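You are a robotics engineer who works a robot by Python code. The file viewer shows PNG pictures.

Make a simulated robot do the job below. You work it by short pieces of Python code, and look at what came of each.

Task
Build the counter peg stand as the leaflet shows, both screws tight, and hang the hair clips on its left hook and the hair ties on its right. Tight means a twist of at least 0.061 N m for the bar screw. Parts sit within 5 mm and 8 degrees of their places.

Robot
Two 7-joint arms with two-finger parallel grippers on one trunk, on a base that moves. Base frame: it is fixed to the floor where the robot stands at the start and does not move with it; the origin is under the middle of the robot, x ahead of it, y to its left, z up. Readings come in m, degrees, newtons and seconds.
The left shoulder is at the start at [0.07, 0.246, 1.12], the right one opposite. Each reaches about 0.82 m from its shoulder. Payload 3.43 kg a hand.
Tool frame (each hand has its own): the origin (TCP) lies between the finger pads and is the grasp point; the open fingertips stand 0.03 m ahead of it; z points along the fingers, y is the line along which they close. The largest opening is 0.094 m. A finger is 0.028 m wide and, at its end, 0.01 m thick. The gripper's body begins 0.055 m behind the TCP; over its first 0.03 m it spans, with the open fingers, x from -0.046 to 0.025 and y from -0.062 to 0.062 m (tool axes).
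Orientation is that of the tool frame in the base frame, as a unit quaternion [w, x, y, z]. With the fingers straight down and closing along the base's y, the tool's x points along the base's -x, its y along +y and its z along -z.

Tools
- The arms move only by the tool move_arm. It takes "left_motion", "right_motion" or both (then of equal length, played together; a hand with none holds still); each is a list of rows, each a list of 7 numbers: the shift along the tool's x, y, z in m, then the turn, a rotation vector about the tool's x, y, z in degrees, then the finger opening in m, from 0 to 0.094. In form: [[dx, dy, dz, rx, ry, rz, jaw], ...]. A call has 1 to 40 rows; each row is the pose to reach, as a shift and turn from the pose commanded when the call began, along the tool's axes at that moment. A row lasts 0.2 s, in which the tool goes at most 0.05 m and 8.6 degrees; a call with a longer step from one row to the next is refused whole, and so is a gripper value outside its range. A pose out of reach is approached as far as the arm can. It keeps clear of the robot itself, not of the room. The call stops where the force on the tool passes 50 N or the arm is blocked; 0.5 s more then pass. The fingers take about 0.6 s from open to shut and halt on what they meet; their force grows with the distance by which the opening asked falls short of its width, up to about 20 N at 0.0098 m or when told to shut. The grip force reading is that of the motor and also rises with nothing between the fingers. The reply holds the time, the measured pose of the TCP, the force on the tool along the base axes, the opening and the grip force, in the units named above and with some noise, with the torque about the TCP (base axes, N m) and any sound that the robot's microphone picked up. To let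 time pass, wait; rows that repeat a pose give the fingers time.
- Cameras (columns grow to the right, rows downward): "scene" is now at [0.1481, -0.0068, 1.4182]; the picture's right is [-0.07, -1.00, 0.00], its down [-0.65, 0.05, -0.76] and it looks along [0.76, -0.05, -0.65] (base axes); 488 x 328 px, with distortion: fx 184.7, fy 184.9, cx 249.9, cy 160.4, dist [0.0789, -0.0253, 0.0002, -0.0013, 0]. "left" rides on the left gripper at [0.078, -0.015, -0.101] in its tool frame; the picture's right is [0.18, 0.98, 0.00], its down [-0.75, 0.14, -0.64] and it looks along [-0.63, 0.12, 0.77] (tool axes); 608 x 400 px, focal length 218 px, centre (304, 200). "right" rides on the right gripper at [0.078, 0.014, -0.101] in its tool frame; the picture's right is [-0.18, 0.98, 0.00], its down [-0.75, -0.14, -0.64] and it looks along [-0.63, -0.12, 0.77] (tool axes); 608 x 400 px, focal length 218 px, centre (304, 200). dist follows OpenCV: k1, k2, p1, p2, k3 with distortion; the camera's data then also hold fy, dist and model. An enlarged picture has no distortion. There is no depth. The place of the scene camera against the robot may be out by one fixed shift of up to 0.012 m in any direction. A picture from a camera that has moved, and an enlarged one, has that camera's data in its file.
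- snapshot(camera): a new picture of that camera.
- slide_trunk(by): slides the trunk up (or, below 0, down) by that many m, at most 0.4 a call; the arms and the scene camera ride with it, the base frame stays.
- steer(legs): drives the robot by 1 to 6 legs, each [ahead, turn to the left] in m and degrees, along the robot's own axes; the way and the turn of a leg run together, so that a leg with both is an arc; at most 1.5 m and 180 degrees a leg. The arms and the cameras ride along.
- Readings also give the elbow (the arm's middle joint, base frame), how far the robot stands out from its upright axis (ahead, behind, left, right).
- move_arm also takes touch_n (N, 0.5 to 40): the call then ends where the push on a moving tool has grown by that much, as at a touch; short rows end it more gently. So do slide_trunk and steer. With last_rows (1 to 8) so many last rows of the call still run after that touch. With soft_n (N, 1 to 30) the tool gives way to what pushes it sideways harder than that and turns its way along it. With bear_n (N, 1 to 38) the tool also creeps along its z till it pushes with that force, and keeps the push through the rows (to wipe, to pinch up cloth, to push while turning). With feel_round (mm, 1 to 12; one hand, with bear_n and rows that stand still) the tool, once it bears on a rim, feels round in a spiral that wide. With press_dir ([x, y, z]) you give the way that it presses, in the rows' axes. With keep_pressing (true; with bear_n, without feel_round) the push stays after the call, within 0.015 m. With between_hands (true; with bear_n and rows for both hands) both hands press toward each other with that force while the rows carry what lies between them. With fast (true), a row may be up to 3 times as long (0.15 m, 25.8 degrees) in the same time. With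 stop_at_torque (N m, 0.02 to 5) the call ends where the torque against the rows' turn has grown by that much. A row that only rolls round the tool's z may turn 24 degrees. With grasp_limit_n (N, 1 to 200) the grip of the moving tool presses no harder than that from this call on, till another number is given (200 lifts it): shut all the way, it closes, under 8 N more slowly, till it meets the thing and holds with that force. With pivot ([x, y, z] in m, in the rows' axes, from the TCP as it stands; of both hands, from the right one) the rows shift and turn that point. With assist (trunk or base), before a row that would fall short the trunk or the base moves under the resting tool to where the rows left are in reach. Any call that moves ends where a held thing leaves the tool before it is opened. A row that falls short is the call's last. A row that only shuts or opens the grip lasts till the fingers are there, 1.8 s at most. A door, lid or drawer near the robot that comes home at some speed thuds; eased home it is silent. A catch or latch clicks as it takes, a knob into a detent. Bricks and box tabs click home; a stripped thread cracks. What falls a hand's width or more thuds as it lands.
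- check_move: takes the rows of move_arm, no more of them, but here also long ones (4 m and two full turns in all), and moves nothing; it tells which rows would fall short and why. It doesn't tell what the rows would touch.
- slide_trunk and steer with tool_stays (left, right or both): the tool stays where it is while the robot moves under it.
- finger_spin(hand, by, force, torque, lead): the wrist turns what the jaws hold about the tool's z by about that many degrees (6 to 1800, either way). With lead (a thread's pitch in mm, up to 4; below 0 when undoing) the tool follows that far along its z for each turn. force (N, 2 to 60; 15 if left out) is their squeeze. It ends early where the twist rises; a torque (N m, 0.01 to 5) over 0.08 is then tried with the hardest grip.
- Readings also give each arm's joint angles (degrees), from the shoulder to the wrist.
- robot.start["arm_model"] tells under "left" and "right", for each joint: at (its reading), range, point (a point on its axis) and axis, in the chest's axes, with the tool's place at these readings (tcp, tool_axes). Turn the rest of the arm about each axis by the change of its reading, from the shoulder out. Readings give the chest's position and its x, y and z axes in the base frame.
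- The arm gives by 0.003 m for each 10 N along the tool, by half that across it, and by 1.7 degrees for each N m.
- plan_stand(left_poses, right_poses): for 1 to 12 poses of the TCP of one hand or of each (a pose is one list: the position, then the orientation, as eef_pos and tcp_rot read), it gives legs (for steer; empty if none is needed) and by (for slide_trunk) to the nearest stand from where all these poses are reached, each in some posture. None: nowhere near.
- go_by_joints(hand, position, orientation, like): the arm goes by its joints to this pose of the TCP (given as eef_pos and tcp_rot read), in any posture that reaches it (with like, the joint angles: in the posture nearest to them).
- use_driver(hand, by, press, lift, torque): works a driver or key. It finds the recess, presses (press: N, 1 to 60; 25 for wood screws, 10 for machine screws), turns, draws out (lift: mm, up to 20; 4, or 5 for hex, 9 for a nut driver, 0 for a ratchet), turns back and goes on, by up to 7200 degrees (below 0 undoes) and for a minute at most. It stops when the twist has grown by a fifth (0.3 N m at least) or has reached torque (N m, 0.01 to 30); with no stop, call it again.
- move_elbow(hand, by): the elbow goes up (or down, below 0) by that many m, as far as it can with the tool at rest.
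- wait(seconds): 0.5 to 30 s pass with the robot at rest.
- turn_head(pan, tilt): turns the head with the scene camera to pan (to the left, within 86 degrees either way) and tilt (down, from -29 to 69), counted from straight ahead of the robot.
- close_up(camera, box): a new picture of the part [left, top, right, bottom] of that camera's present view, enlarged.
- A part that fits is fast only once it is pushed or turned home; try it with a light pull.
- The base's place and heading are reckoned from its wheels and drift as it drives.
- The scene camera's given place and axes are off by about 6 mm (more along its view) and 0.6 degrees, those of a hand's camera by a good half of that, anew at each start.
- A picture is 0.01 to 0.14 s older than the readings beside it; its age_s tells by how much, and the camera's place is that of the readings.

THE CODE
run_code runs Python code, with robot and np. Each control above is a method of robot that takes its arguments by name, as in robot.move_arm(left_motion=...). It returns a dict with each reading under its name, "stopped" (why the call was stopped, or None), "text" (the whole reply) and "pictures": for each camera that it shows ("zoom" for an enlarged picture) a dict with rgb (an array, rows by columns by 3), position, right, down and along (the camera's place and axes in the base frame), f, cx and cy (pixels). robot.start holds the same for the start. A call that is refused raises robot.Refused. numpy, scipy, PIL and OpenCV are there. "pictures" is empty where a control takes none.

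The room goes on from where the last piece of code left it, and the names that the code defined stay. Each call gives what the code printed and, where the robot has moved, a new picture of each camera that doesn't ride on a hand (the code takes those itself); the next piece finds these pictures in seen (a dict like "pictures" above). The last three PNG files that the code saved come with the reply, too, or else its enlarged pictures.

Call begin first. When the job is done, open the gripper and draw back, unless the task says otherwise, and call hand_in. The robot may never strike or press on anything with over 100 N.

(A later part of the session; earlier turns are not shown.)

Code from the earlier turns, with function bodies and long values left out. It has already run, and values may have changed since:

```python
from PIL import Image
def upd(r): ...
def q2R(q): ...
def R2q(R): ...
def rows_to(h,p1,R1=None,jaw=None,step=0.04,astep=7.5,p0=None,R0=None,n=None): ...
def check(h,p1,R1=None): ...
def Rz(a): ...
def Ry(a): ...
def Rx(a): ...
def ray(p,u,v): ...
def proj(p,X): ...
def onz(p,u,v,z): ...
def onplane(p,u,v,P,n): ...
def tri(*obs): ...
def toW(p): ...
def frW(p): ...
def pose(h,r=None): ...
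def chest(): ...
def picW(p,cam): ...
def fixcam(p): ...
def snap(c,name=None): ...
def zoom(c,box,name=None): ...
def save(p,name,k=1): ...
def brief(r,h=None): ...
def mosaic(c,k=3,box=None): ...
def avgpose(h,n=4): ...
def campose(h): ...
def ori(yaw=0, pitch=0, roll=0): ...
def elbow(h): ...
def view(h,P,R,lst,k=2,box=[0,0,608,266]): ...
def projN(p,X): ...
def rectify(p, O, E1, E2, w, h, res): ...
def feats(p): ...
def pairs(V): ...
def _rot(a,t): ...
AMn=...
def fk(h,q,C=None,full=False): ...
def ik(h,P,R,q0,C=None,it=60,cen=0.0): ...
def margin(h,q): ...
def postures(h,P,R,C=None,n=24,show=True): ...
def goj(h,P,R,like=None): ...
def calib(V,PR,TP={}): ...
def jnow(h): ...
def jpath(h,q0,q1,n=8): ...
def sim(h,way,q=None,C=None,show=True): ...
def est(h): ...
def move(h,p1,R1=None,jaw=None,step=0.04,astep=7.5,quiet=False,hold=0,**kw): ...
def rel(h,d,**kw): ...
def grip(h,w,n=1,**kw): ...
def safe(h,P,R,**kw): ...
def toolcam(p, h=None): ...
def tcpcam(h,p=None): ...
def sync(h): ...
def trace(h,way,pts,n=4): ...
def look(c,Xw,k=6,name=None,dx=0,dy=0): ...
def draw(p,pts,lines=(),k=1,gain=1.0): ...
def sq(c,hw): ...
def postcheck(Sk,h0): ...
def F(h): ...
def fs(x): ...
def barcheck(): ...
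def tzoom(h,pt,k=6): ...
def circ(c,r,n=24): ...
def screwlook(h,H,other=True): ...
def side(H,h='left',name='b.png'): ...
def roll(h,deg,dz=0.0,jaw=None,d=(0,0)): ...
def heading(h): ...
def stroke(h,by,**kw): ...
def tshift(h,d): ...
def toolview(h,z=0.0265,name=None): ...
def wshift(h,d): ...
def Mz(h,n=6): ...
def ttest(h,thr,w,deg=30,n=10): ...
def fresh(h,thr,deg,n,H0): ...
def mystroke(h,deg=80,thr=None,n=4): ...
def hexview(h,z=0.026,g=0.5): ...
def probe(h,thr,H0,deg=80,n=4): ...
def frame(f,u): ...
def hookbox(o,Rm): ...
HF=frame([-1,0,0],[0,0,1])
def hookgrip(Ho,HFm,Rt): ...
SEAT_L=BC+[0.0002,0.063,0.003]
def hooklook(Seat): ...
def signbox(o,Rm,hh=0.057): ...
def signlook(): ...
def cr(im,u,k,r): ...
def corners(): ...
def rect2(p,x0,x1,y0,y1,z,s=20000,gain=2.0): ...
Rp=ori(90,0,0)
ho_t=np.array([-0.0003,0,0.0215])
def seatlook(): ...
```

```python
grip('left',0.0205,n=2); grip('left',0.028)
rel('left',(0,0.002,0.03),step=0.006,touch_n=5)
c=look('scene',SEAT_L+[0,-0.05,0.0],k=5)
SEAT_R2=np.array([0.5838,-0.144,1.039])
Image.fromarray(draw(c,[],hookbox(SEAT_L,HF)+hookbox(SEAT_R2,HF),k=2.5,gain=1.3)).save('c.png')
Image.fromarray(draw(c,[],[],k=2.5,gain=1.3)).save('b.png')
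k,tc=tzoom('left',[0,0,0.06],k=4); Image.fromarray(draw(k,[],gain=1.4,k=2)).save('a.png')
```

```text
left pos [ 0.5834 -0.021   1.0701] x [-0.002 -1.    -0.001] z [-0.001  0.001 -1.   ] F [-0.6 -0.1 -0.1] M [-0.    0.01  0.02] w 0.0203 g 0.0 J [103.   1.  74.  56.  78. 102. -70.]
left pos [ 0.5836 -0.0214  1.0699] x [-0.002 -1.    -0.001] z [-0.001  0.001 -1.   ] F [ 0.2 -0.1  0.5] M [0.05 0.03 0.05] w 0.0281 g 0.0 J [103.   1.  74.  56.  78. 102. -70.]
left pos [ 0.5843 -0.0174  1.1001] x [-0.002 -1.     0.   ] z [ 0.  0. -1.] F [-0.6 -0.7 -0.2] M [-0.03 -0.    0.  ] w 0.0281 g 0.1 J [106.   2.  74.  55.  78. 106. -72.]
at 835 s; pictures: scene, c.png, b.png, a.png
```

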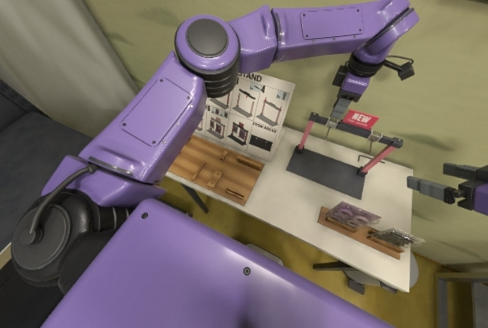

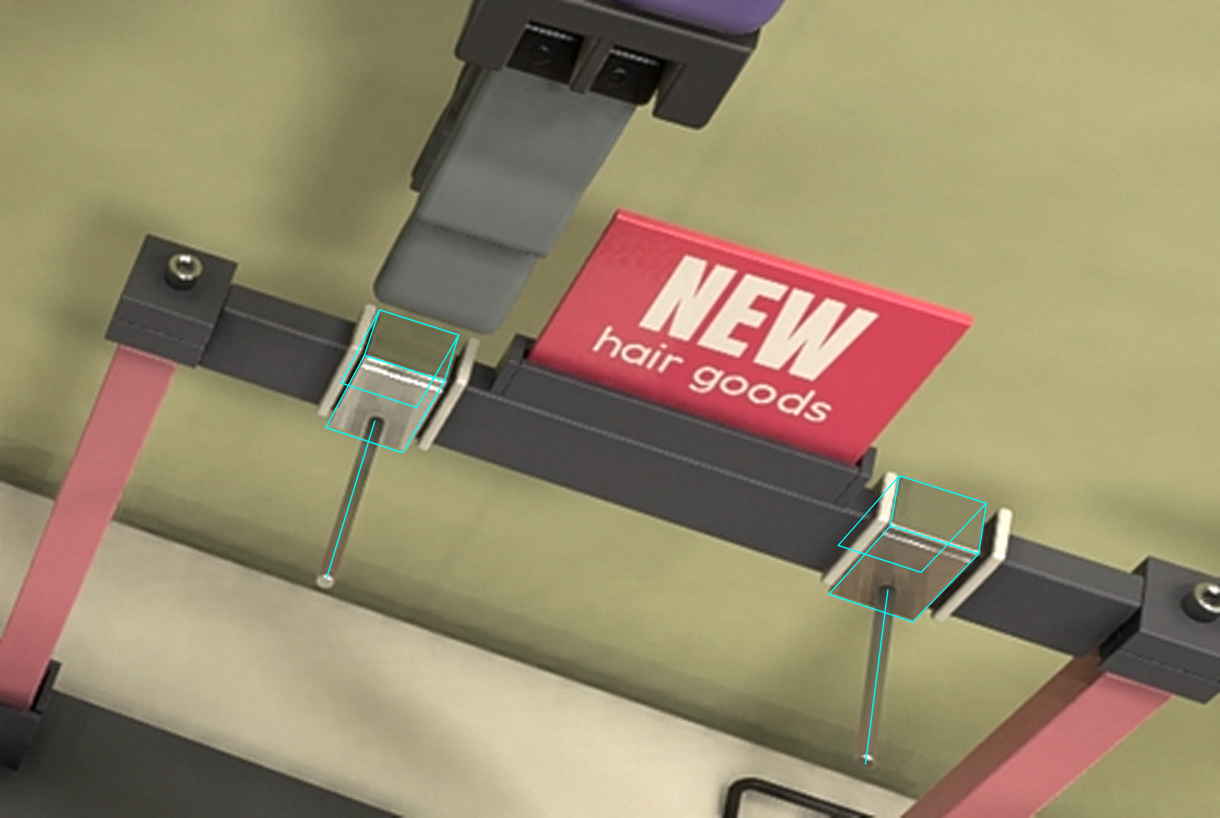

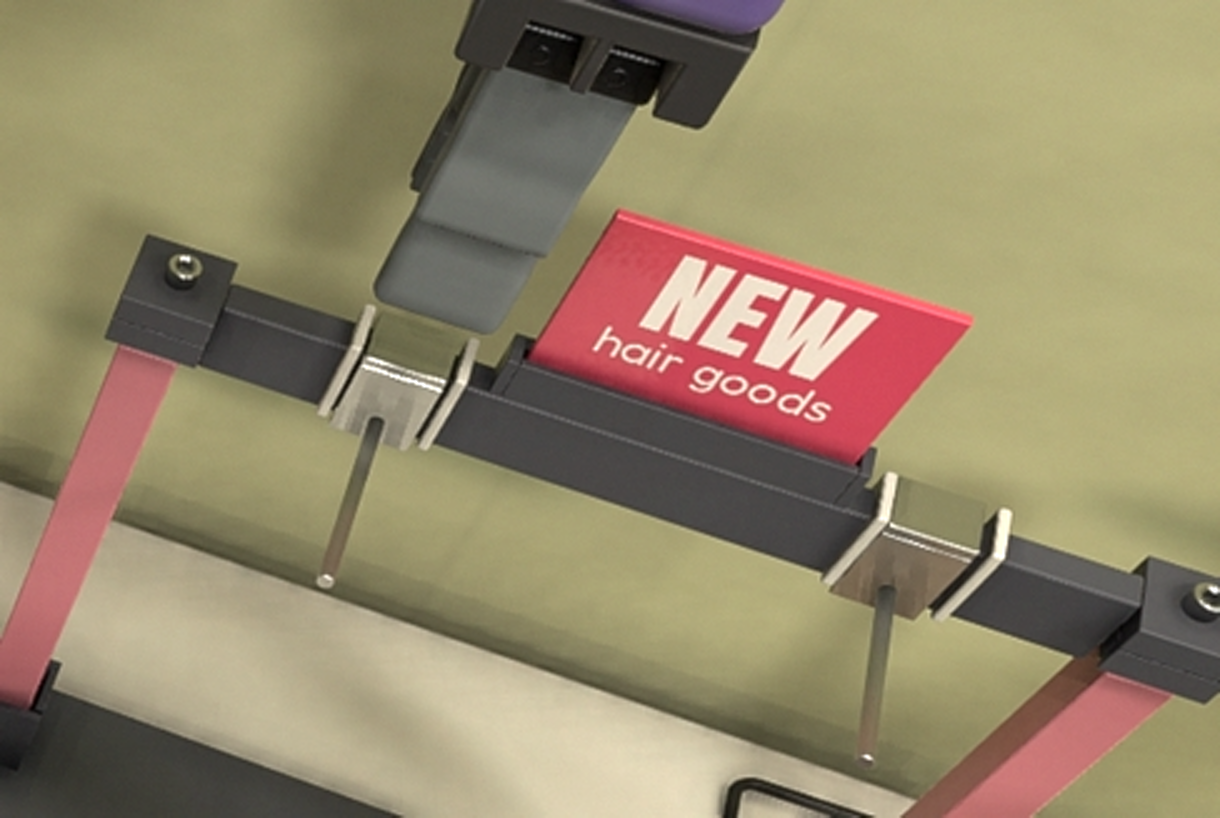

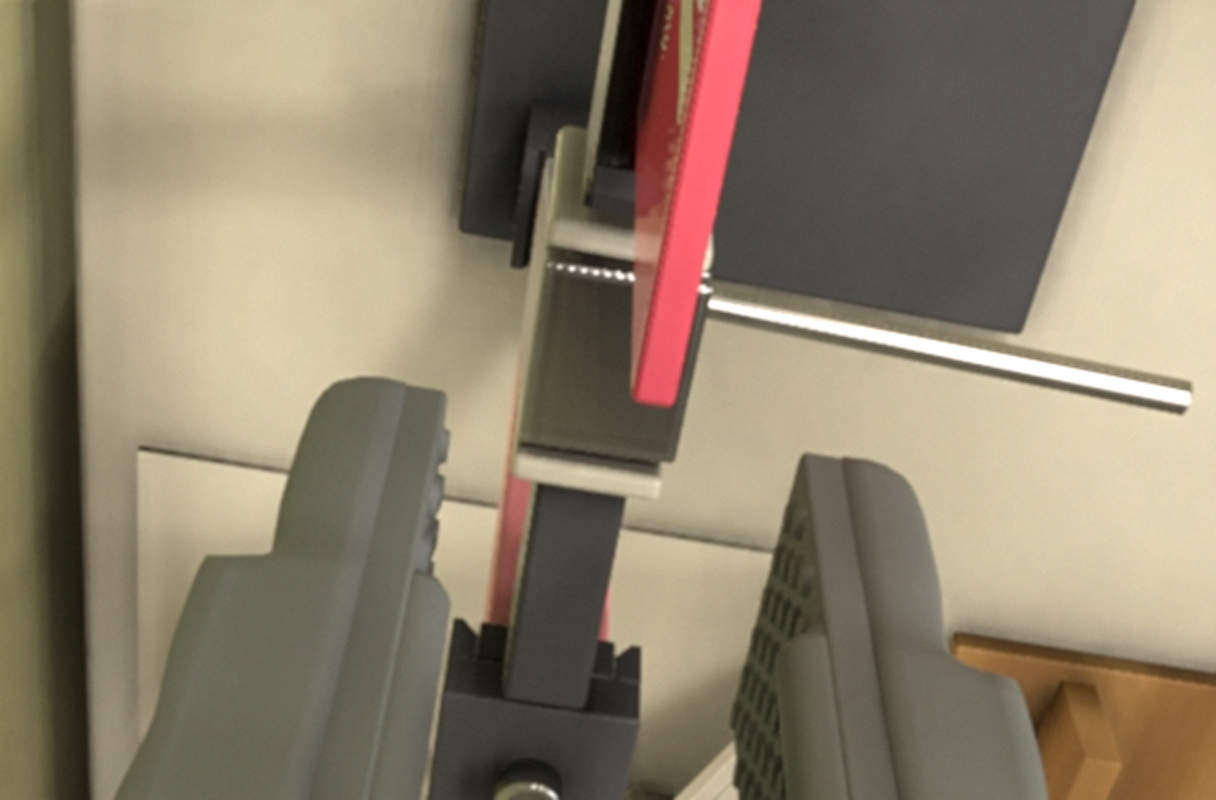

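```python
safe('left',np.array([0.56,0.0,1.125]),Rp)
safe('left',np.array([0.45,0.05,1.10]),Rp)
c1=look('scene',np.array([0.35,-0.19,0.91]),k=6); c2=look('scene',np.array([0.35,-0.32,0.90]),k=6)
Image.fromarray(draw(c1,[],k=2.5,gain=1.4)).save('a.png'); Image.fromarray(draw(c2,[],k=2.5,gain=1.4)).save('b.png')
print(elbow('right'),jnow('right'))
```

```text
left pos [ 0.5582 -0.0006  1.1265] x [ 0.005 -1.     0.   ] z [ 0.  0. -1.] F [1.1 0.6 0.3] M [ 0.02 -0.02  0.01] w 0.0281 g 0.1 J [110.   8.  76.  67.  79. 107. -68.]
   elbow [0.34 0.26 1.32]
left pos [0.4503 0.0477 1.1017] x [ 0.005 -1.    -0.   ] z [ 0.003  0.    -1.   ] F [ 1.3 -0.4  0.4] M [0.01 0.01 0.03] w 0.0281 g 0.0 J [112.  28.  78. 104.  77. 101. -48.]
   elbow [0.32 0.36 1.32]
[ 0.0796 -0.533   1.1844] [153.1  98.4  28.6 130.2 -70.7 -60.6   5. ]
at 838 s; pictures: scene, a.png, b.png
```

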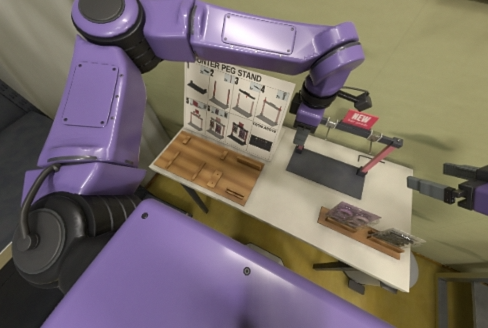

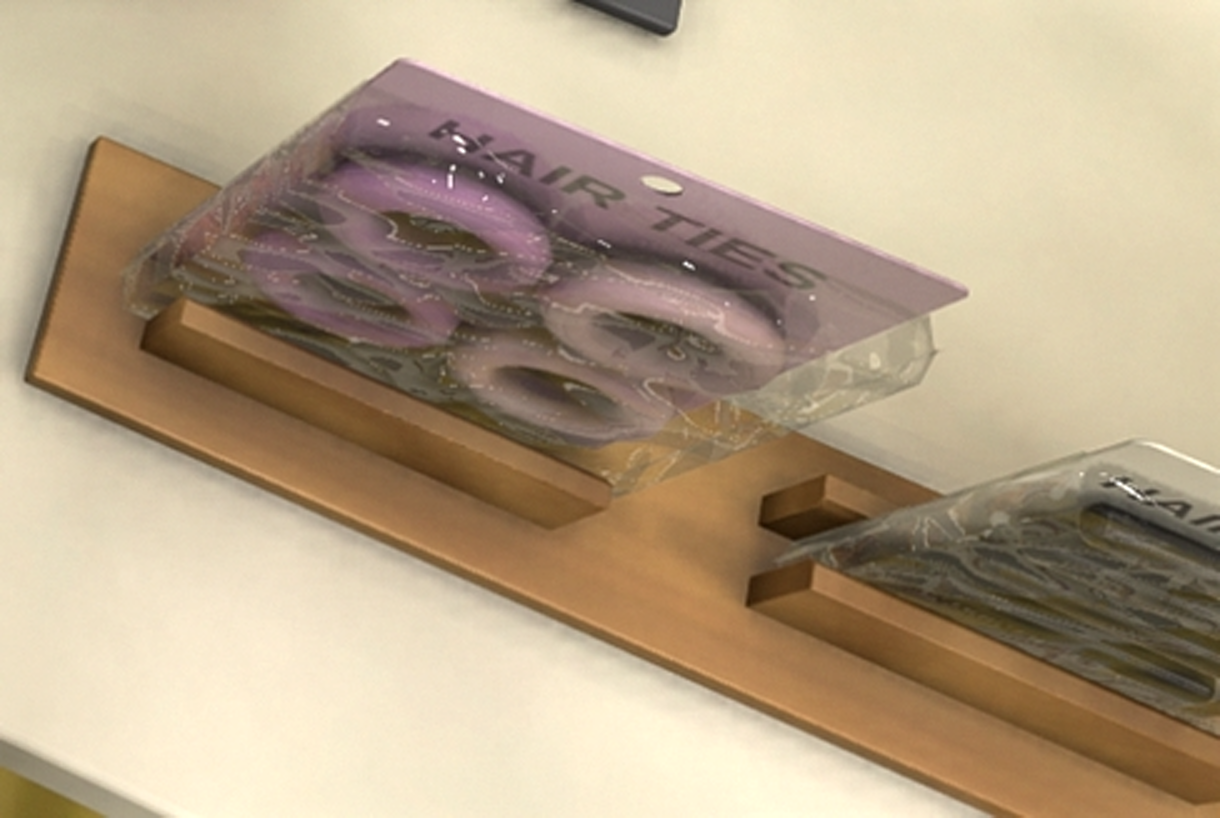

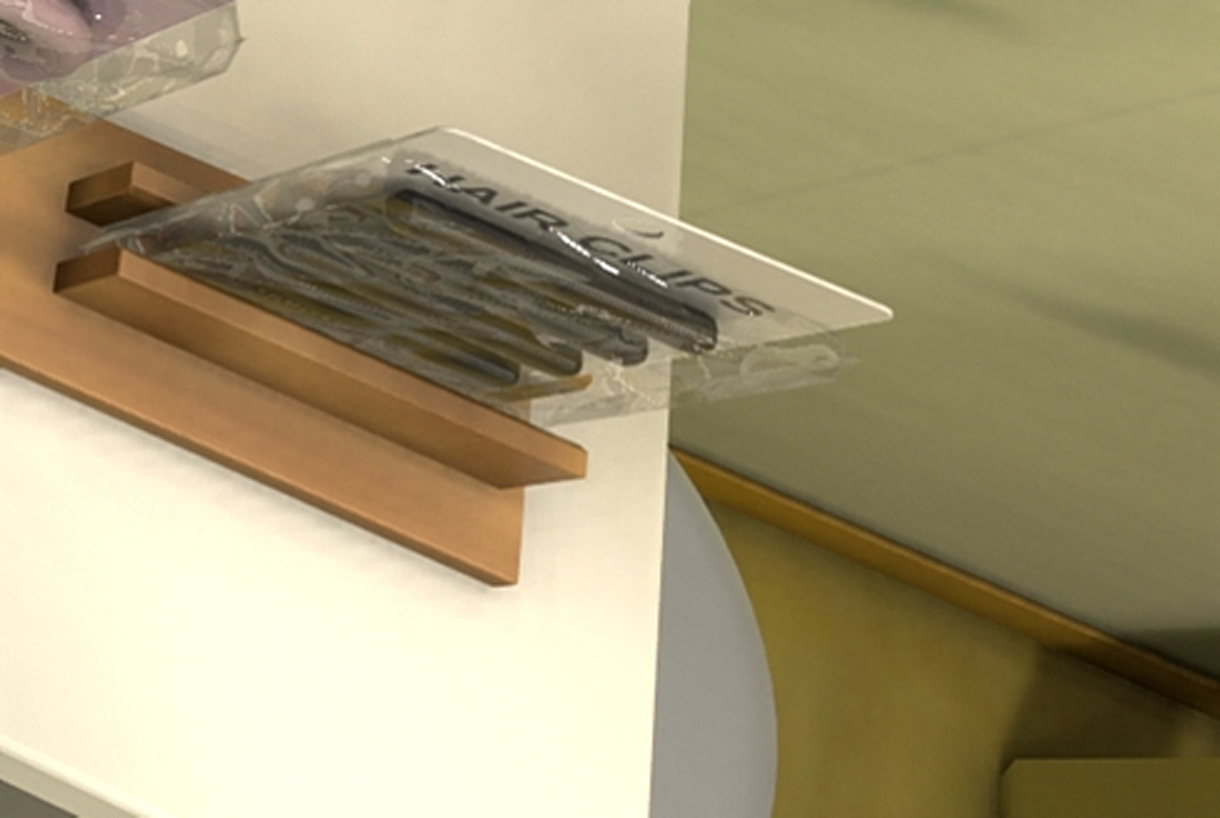

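```python
print(AMn['right']['rg'].T if hasattr(AMn['right']['rg'],'T') else AMn['right']['rg'])
for nm,(cc,pts,z) in {'ties':(c1,[(402,59),(969,292),(661,186)],0.965),'clips':(c2,[(445,126),(893,313),(640,228)],0.945)}.items():
    print(nm,[np.round(onz(cc,u/2.5,v/2.5,z),4) for u,v in pts])
for hd in (-90,90):
    for P in ([0.355,-0.29,0.96],[0.355,-0.2,0.99],[0.547,0.007,1.05],[0.547,-0.171,1.05]):
        print(hd,P); postures('right',np.array(P),ori(hd,0,0),n=16)
```

```text
[[ -66.  -23. -147.    2. -164. -164. -172.]
 [ 170.  147.  147.  144.  164.  164.  172.]]
ties [array([ 0.3747, -0.121 ,  0.965 ]), array([ 0.3741, -0.2208,  0.965 ]), array([ 0.3705, -0.1682,  0.965 ])]
clips [array([ 0.3697, -0.2619,  0.945 ]), array([ 0.3692, -0.3358,  0.945 ]), array([ 0.3657, -0.2948,  0.945 ])]
-90 [0.355, -0.29, 0.96]
   [152.   2.  -8. 135.  11. -19.  81.] m 9 elbow [ 0.23 -0.26  1.46]
   [152.  55.   7. 135.  80.  60. -53.] m 9 elbow [ 0.17 -0.48  1.36]
   [129.  79.  36. 135.  58.  87. -62.] m 9 elbow [ 0.14 -0.53  1.25]
   [ 98.  83.  67. 135.  52.  94. -66.] m 9 elbow [ 0.13 -0.53  1.22]
-90 [0.355, -0.2, 0.99]
   [158.  -1.  10. 136.  -2. -26. 113.] m 8 elbow [ 0.21 -0.24  1.48]
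   [127.  57.  44. 136.  72.  79. -42.] m 8 elbow [ 0.22 -0.48  1.31]
   [  82.   66.   89.  136.  -65. -105. -167.] m 5 elbow [ 0.21 -0.5   1.2 ]
-90 [0.547, 0.007, 1.05]
   [107.   7.  69.  72.  85.  94. -60.] m 30 elbow [ 0.35 -0.26  1.3 ]
   [130. -12.  30.  72.   1. -71. 148.] m 11 elbow [ 0.3  -0.17  1.38]
   [  84.    9.  102.   72.  -58. -122. -167.] m 5 elbow [ 0.36 -0.27  1.2 ]
-90 [0.547, -0.171, 1.05]
   [114.  35.  61.  90.  83.  90. -69.] m 54 elbow [ 0.31 -0.39  1.31]
   [140.   2.  14.  90.   3. -60. 124.] m 25 elbow [ 0.28 -0.25  1.43]
   [  73.   36.  116.   90.  -55. -133. -172.] m 0 elbow [ 0.31 -0.4   1.16]
90 [0.355, -0.29, 0.96]
   [  50.   83.  117.  135.  -71. -101.   -7.] m 9 elbow [ 0.13 -0.53  1.19]
   [152.  10.  -6. 135. -17. -20. -73.] m 9 elbow [ 0.23 -0.3   1.46]
   [101.  83.  64. 135. -71. -94.  -9.] m 9 elbow [ 0.13 -0.53  1.22]
   [117.  81.  47. 135.  55.  91. 116.] m 9 elbow [ 0.14 -0.53  1.23]
   [ 148.  -16.  -13.  135. -134.   29.   29.] m 7 elbow [ 0.24 -0.18  1.45]
90 [0.355, -0.2, 0.99]
   [154.  18.  15. 136. -40. -36. -30.] m 8 elbow [ 0.22 -0.33  1.46]
   [131.  54.  40. 136. -63. -75.   1.] m 8 elbow [ 0.22 -0.47  1.33]
   [103.  65.  68. 136.  58.  95. 132.] m 8 elbow [ 0.22 -0.5   1.25]
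   [ 160.  -21.    5.  136. -147.   32.   56.] m 2 elbow [ 0.19 -0.14  1.47]
90 [0.547, 0.007, 1.05]
   [105.   8.  72.  72.  80.  96. 120.] m 31 elbow [ 0.35 -0.26  1.29]
   [113.   4.  60.  72. -32. -87.  -9.] m 27 elbow [ 0.34 -0.25  1.32]
90 [0.547, -0.171, 1.05]
   [114.  35.  61.  90. -43. -91. -15.] m 54 elbow [ 0.31 -0.39  1.31]
   [115.  34.  59.  90.  85.  89. 111.] m 54 elbow [ 0.31 -0.39  1.32]
   [132.  19.  32.  90. -24. -70. -35.] m 38 elbow [ 0.29 -0.33  1.39]
at 838 s; pictures: none, as the robot has not moved
```

```python
Rq=ori(90,0,0)
way=[(np.array([0.43,-0.277,1.07]),ori(70,20,0)),(np.array([0.385,-0.277,1.04]),Rq)]
sim('right',way)
safe('right',*way[0],jaw=0.04); safe('right',*way[1],hold=1)
r1=mosaic('right',3,[130,0,480,260]); Image.fromarray(draw(r1,[],k=1.4,gain=1.4)).save('a.png')
```

```text
[ 0.43  -0.277  1.07 ] [132.  81.  50. 123. -49. -85.  -7.] err 0.0000 m 15 elbow [ 0.13 -0.53  1.25]
[ 0.385 -0.277  1.04 ] [ 126.   75.   54.  131.  -53. -100.   -7.] err 0.0000 m 13 elbow [ 0.16 -0.52  1.27]
right pos [ 0.4305 -0.2766  1.071 ] x [-0.323 -0.883 -0.342] z [ 0.117  0.321 -0.94 ] F [-0.2  0.3  0. ] M [-0.02 -0.01 -0.01] w 0.0401 g 0.0 J [148.  78.  34. 123. -47. -80. -11.]
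   elbow [ 0.13 -0.53  1.28]
right pos [ 0.3844 -0.2785  1.0402] x [ 0.001 -1.     0.001] z [ 0.001 -0.001 -1.   ] F [0.  0.7 0.5] M [ 0.02 -0.01  0.02] w 0.0401 g 0.0 J [147.  69.  30. 131. -53. -90. -13.]
   elbow [ 0.15 -0.51  1.31]
at 841 s; pictures: scene, a.png
```

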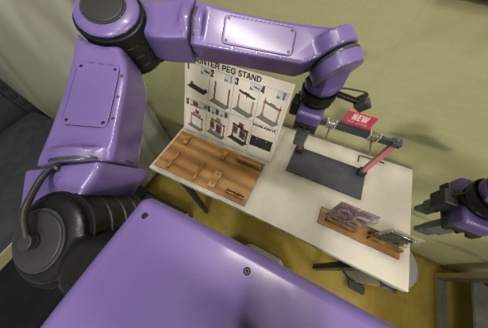

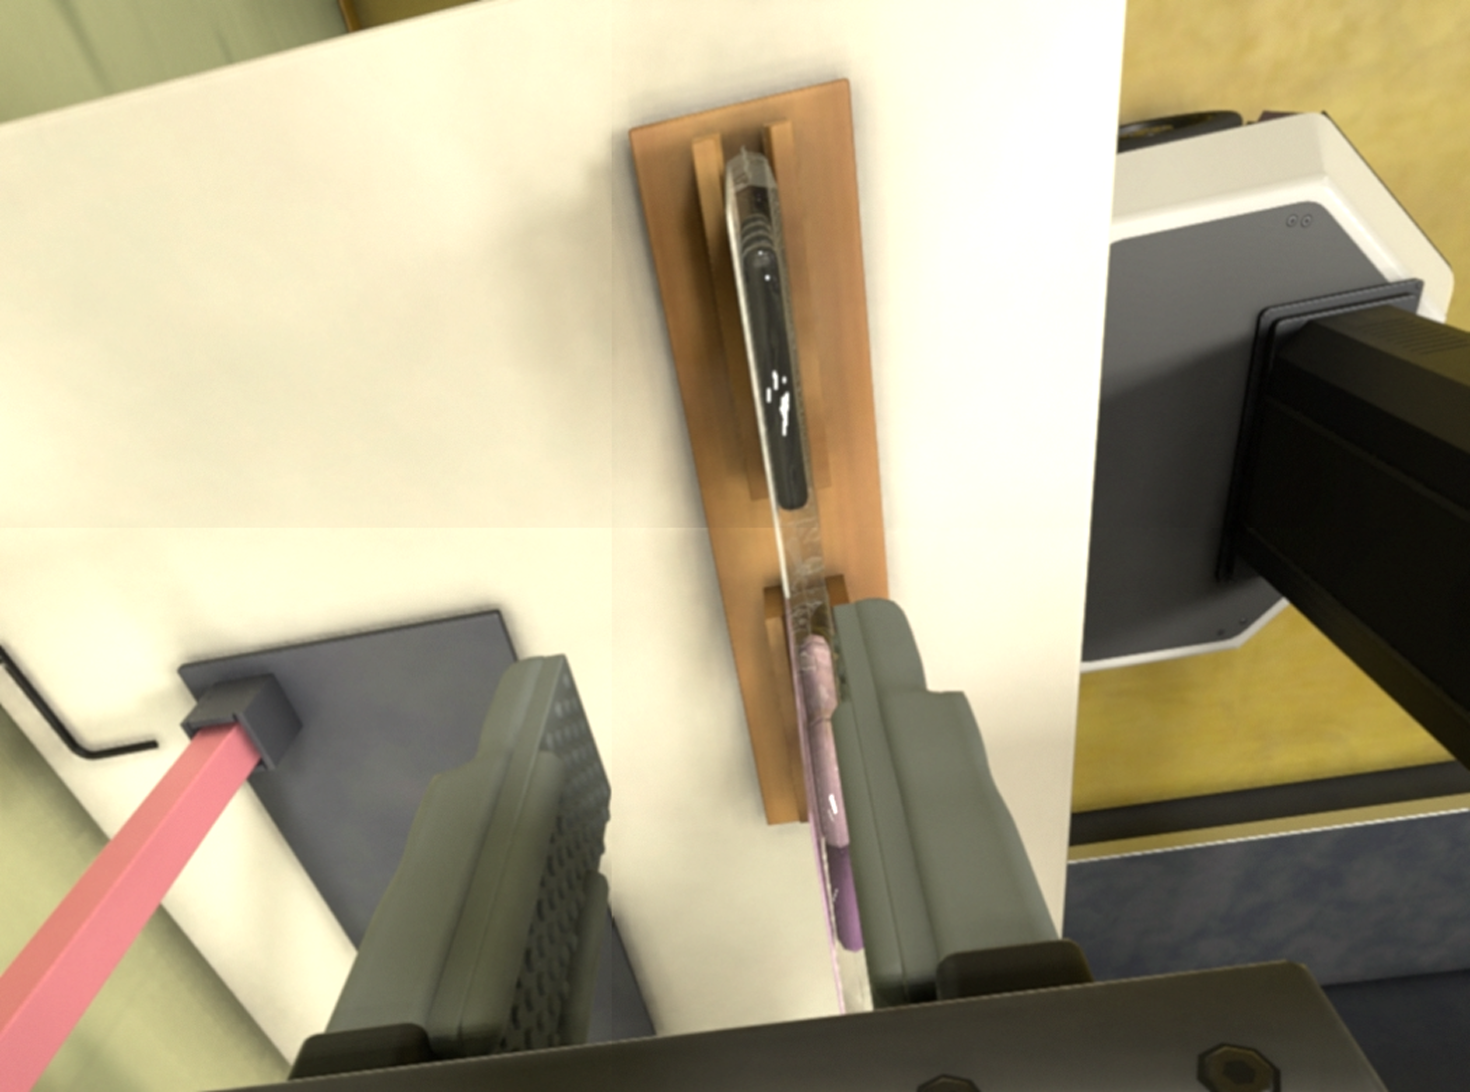

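```python
ra=look('right',np.array([0.369,-0.295,0.945]),k=3.6)
safe('right',np.array([0.47,-0.26,1.0]),Rq,jaw=0.094,hold=1)
rb=mosaic('right',4,[330,20,600,300]); 
Image.fromarray(draw(ra,[],k=2.5,gain=1.2)).save('a.png'); Image.fromarray(draw(rb,[],k=1,gain=1.2)).save('b.png')
```

```text
right pos [ 0.4679 -0.2581  0.9993] x [ 0.001 -1.     0.002] z [-0.004 -0.002 -1.   ] F [-0.1  0.6 -0.5] M [-0.02  0.02 -0.03] w 0.0939 g 0.1 J [129.  51.  39. 112. -52. -77. -22.]
   elbow [ 0.24 -0.46  1.33]
at 843 s; pictures: scene, a.png, b.png
```

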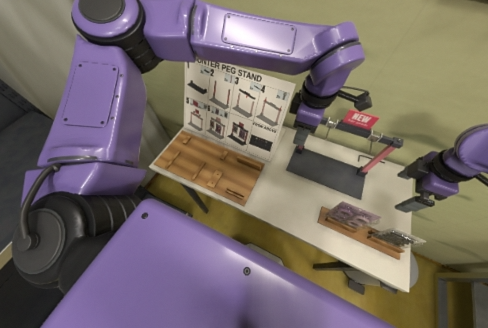

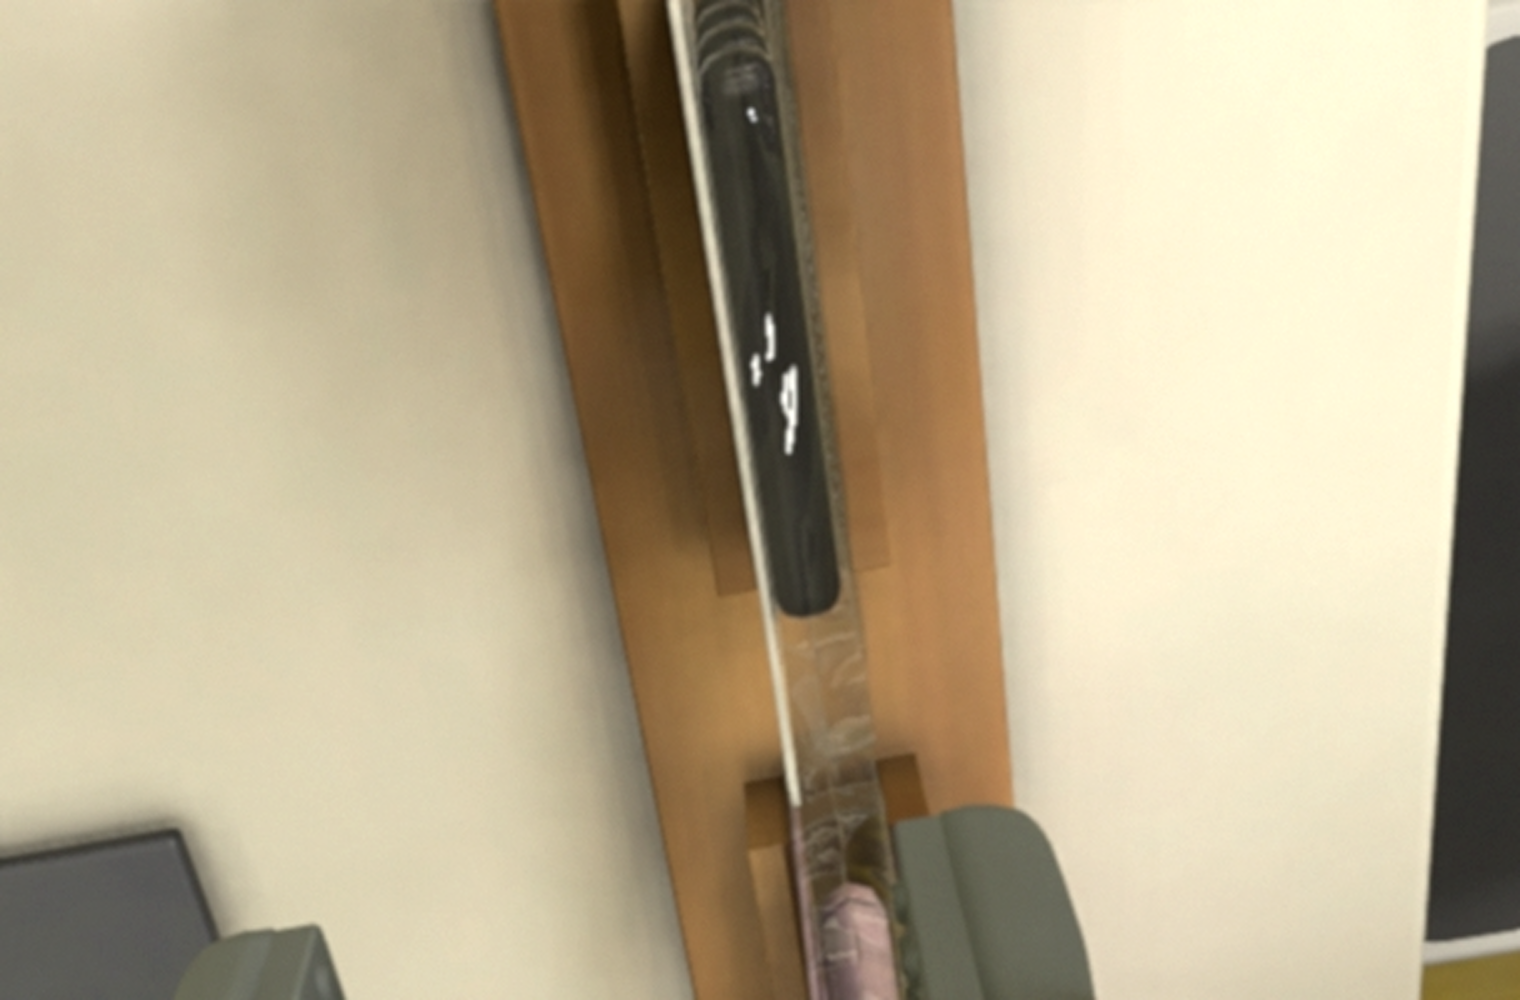

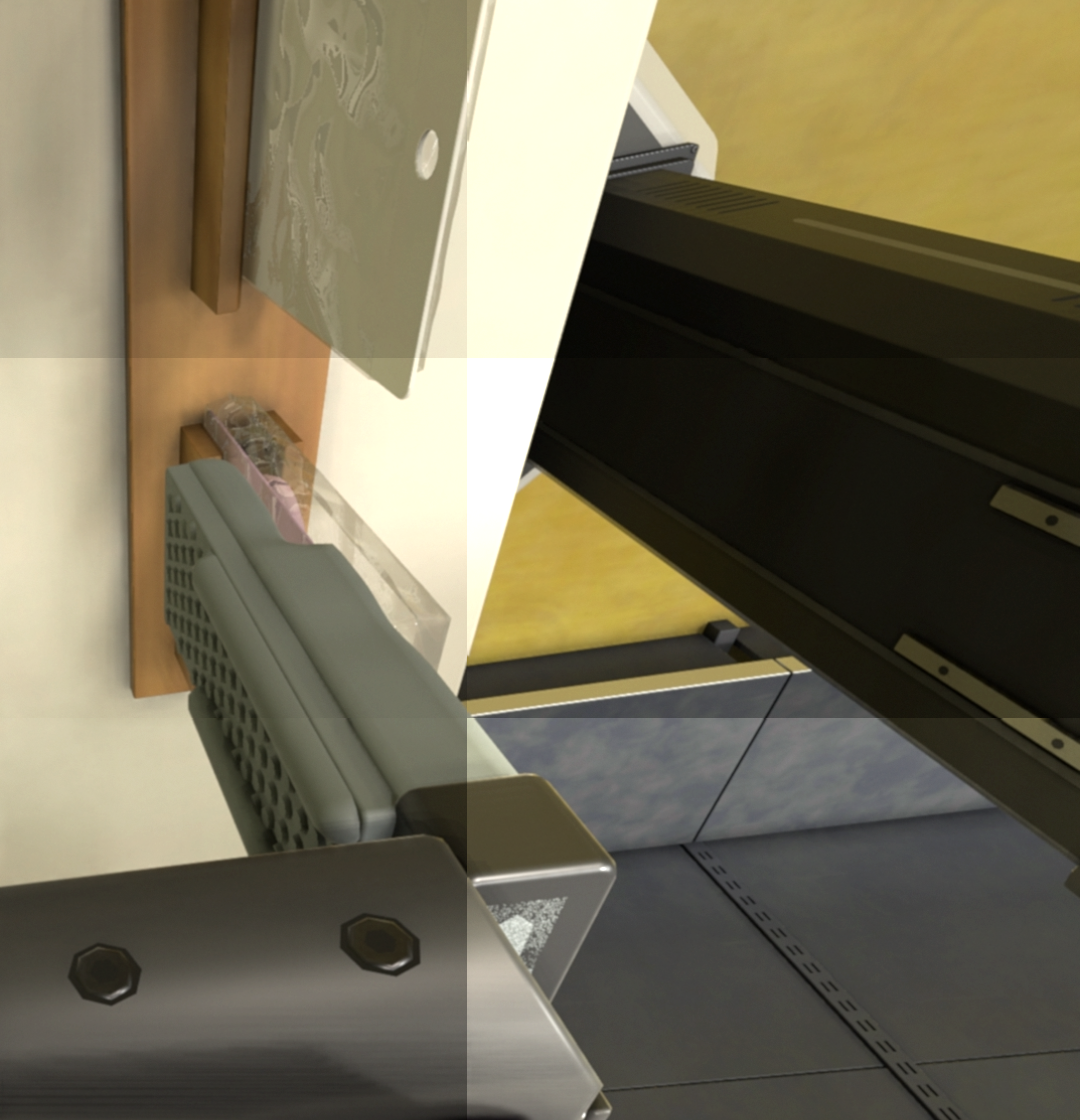

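```python
CL,e=tri((c2,444/2.5,125/2.5),(ra,796/2.5,805/2.5),(rb,405,400)); print('top +Y corner',CL,e)
CH,e=tri((c2,639/2.5,228/2.5),(rb,427,155)); print('hole',CH,e)
print('hole on plane',onplane(c2,639/2.5,228/2.5,CL,np.array([1,0,0])),onplane(rb,427,155,CL,np.array([1,0,0])))
CR=onz(c2,894/2.5,313/2.5,CL[2]); print('top -Y corner',CR,onz(r1,727/1.4,200/1.4,CL[2]))
im,ok=rectify(c2,[CL[0],-0.245,0.96],[0,-1,0],[0,0,-1],0.11,0.14,0.0002)
im2,ok=rectify(rb,[CL[0],-0.245,0.96],[0,-1,0],[0,0,-1],0.11,0.14,0.0002)
Image.fromarray(np.clip(np.hstack([im,im2])*1.4,0,255).astype(np.uint8)).save('a.png')
```

```text
top +Y corner [ 0.3706 -0.2628  0.9429] [0.2 0.4 0.4]
hole [ 0.3704 -0.3001  0.9356] [0.6 0.6]
hole on plane [ 0.3706 -0.3015  0.9343] [ 0.3706 -0.2996  0.9353]
top -Y corner [ 0.3702 -0.3374  0.9429] [ 0.3698 -0.3387  0.9429]
at 843 s; pictures: a.png
```

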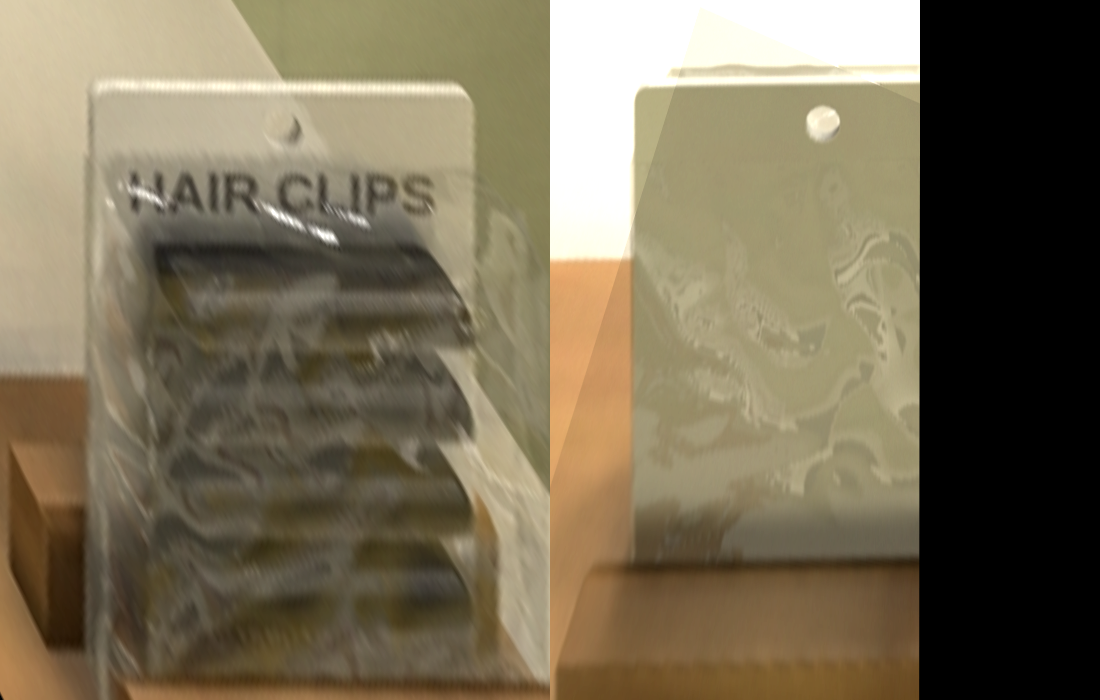

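```python
CT=np.array([0.3704,-0.3002,0.943])   # top centre
Gc=CT+[0,0.023,0.018]
safe('right',np.array([0.42,-0.277,1.02]),Rq,jaw=0.024)
safe('right',Gc+[0,0,0.04],Rq,step=0.02)
move('right',Gc+[0,0,0.018],Rq,step=0.006,touch_n=3)
def cardlines(T,w,Rm=np.eye(3),hh=0.015,hd=0.0076):
    a=T+Rm@[0,w/2,0]; b=T+Rm@[0,-w/2,0]; L=[(a,b),(a,a+Rm@[0,0,-hh]),(b,b+Rm@[0,0,-hh])]
    o=T+Rm@[0,0,-hd]; an=np.linspace(0,2*np.pi,13); pts=[o+Rm@[0,0.0035*np.cos(t),0.0035*np.sin(t)] for t in an]
    return L+list(zip(pts[:-1],pts[1:]))
k,tc=tzoom('right',[0.02,0,0.036],k=4); c=look('scene',CT,k=6)
Image.fromarray(draw(k,[],cardlines(CT,0.076),k=2,gain=1.2)).save('a.png'); Image.fromarray(draw(c,[],cardlines(CT,0.076),k=2.5,gain=1.3)).save('c.png')
```

```text
right pos [ 0.421  -0.2776  1.0217] x [ 0.001 -1.     0.001] z [ 0.001 -0.001 -1.   ] F [-0.1  0.4  0.3] M [0.06 0.05 0.  ] w 0.024 g 0.0 J [139.  62.  34. 123. -54. -83. -18.]
   elbow [ 0.19 -0.49  1.32]
right pos [ 0.3722 -0.2772  1.0024] x [-0.002 -1.     0.001] z [ 0.001 -0.001 -1.   ] F [ 0.3  0.2 -0.4] M [ 0.02 -0.03 -0.01] w 0.024 g 0.0 J [144.  70.  27. 133. -61. -84. -12.]
   elbow [ 0.16 -0.51  1.3 ]
right pos [ 0.3719 -0.2777  0.9778] x [-0.002 -1.     0.   ] z [ 0.  0. -1.] F [ 0.8 -1.  -0.3] M [-0.02  0.01  0.02] w 0.024 g 0.1 J [138.  70.  28. 133. -66. -81. -13.]
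at 847 s; pictures: scene, a.png, c.png
```

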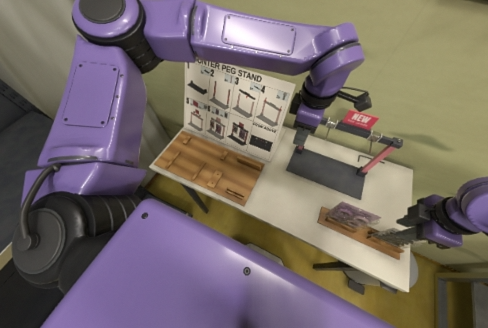

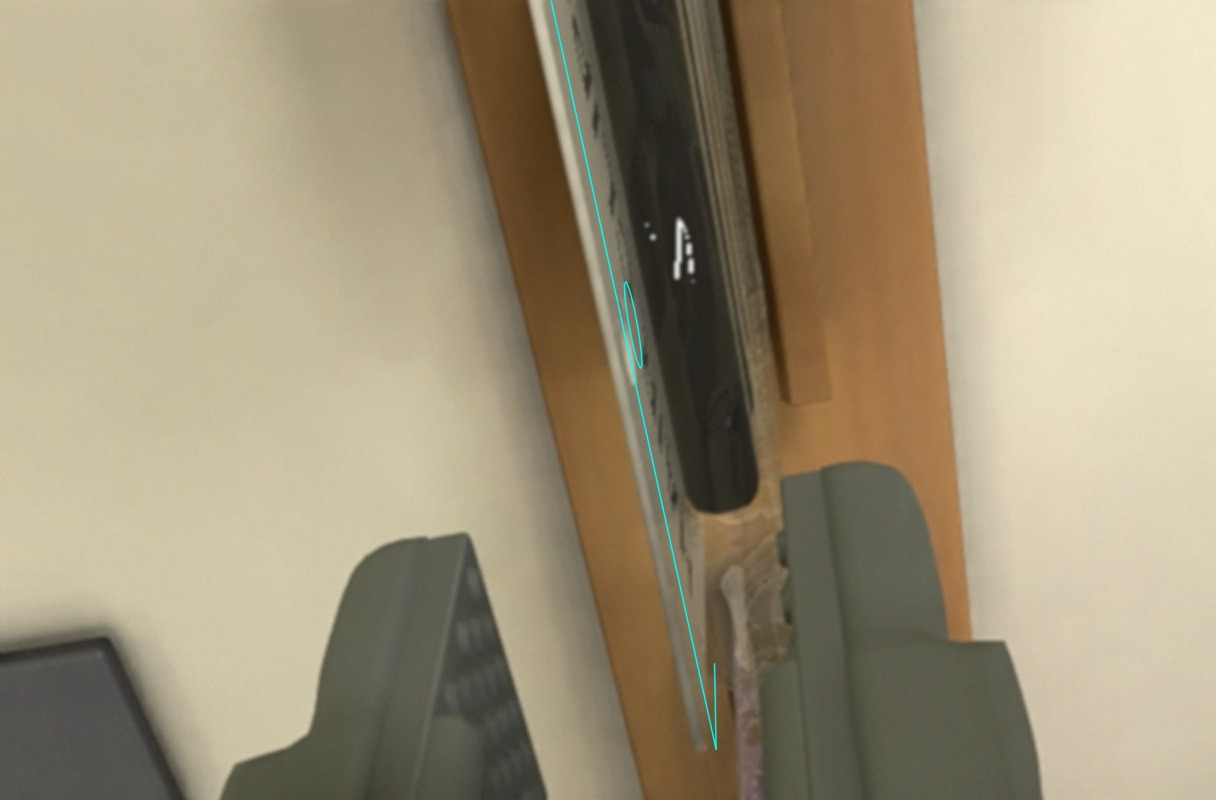

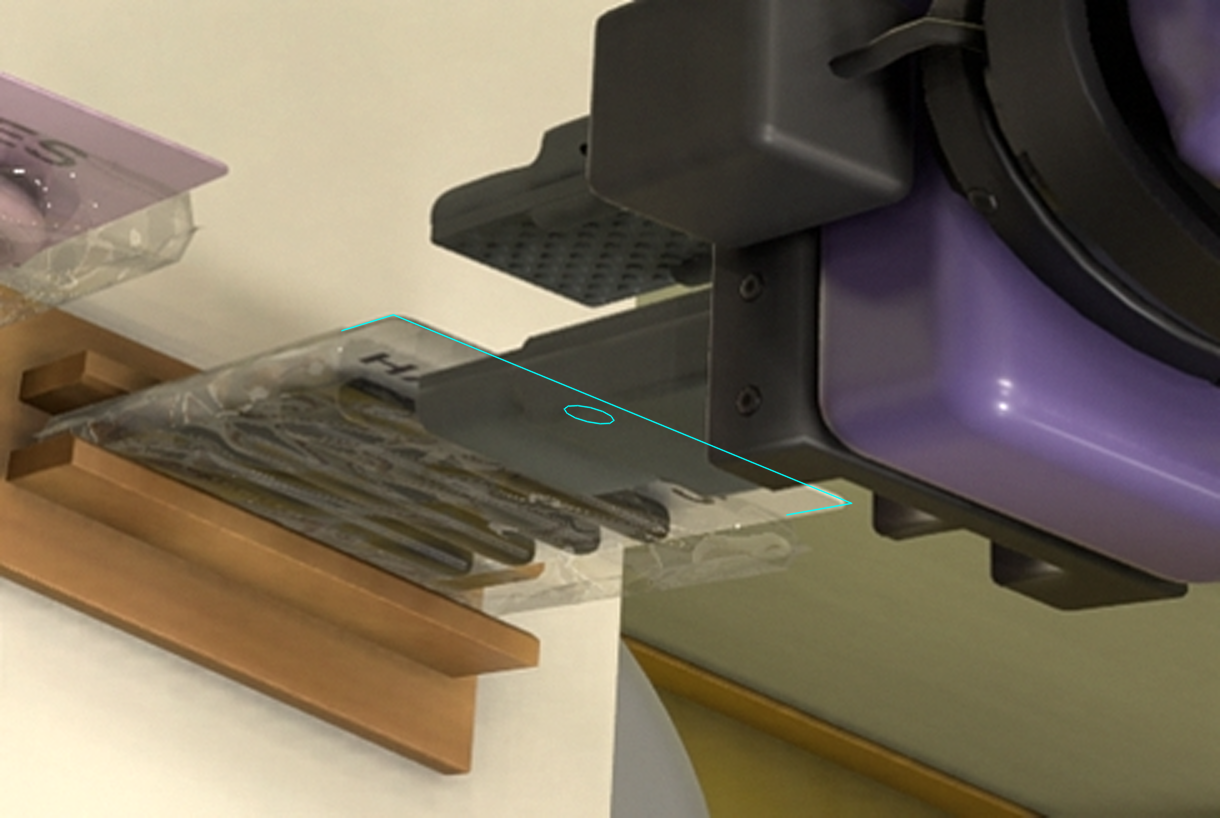

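```python
e=[onz(tc,u/2,v/2,0.035) for u,v in [(539,0),(617,370),(701,750)]]; print(np.round(e,4))
dy=np.interp(0,[e[2][0],e[1][0]],[e[2][1],e[1][1]]); print(dy)
P,R=est('right'); move('right',P+R@[0,dy,0.0168],R,step=0.003,touch_n=3)
k,tc=tzoom('right',[0.02,0,0.02],k=4)
Image.fromarray(draw(tc,[],[(np.array([-0.015,0,0.018]),np.array([0.061,0,0.018]))],k=2,gain=1.2)).save('a.png')
```

```text
[[ 0.0498  0.0018  0.035 ]
 [ 0.0227  0.0015  0.035 ]
 [-0.0144  0.0014  0.035 ]]
0.0014415328193720983
right pos [ 0.3704 -0.2791  0.9622] x [ 0.001 -1.     0.   ] z [ 0.  0. -1.] F [ 0.  -0.1 -0.5] M [-0.02  0.02 -0.01] w 0.024 g 0.1 J [136.  69.  27. 132. -69. -78. -13.]
at 848 s; pictures: scene, a.png
```

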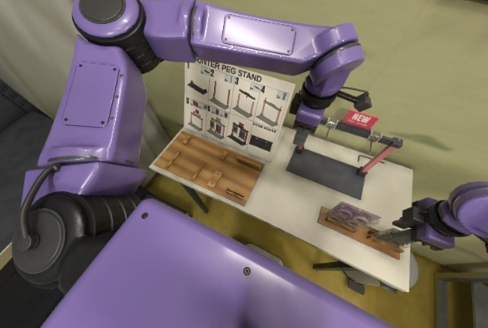

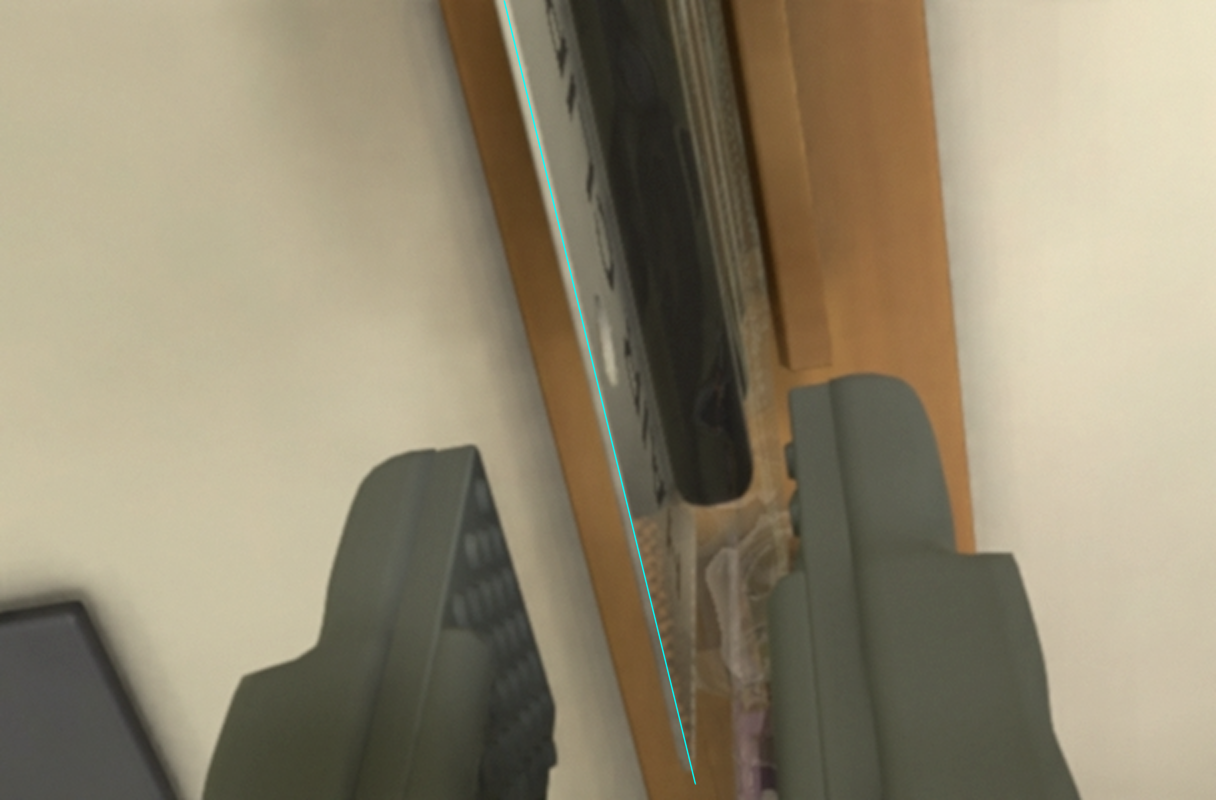

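```python
P,R=est('right'); move('right',P+[0.0003,0.0006,-0.0005],R,jaw=0.008,step=0.001,hold=1,quiet=True)
grip('right',0.003); grip('right',0.0,grasp_limit_n=200)
rel('right',(0,0,0.012),step=0.003,touch_n=6)
rel('right',(0,0,0.035),step=0.008)
k,tc=tzoom('right',[0.02,0,0.02],k=4); c=look('scene',CT+[0,0,0.0],k=4)
Image.fromarray(draw(tc,[],[(np.array([-0.015,0,0.018]),np.array([0.061,0,0.018]))],k=2,gain=1.2)).save('a.png')
Image.fromarray(draw(c,[],[],k=2.5,gain=1.3)).save('c.png')
```

```text
right pos [ 0.3694 -0.2776  0.9609] x [ 0.001 -1.     0.   ] z [ 0.  0. -1.] F [ 0.1 -0.1  0.2] M [-0.02  0.03  0.02] w 0.0025 g 0.1 J [136.  69.  27. 132. -69. -78. -13.]
right pos [ 0.3695 -0.2777  0.9608] x [ 0.001 -1.     0.   ] z [ 0.  0. -1.] F [-0.4 -0.5  0.4] M [-0.    0.02 -0.02] w 0.0004 g 19.8 J [136.  69.  27. 132. -69. -78. -13.]
right pos [ 0.3696 -0.2777  0.9734] x [ 0.001 -1.     0.   ] z [ 0.  0. -1.] F [-0.2 -0.5 -0.2] M [ 0.01 -0.03  0.03] w 0.0003 g 19.9 J [138.  69.  27. 133. -67. -80. -13.]
right pos [ 0.3706 -0.2765  1.0079] x [ 0.001 -1.     0.   ] z [ 0.  0. -1.] F [0.2 0.6 0.2] M [ 0.03  0.01 -0.01] w 0.0003 g 20.1 J [145.  70.  27. 134. -60. -86. -12.]
at 853 s; pictures: scene, a.png, c.png
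```

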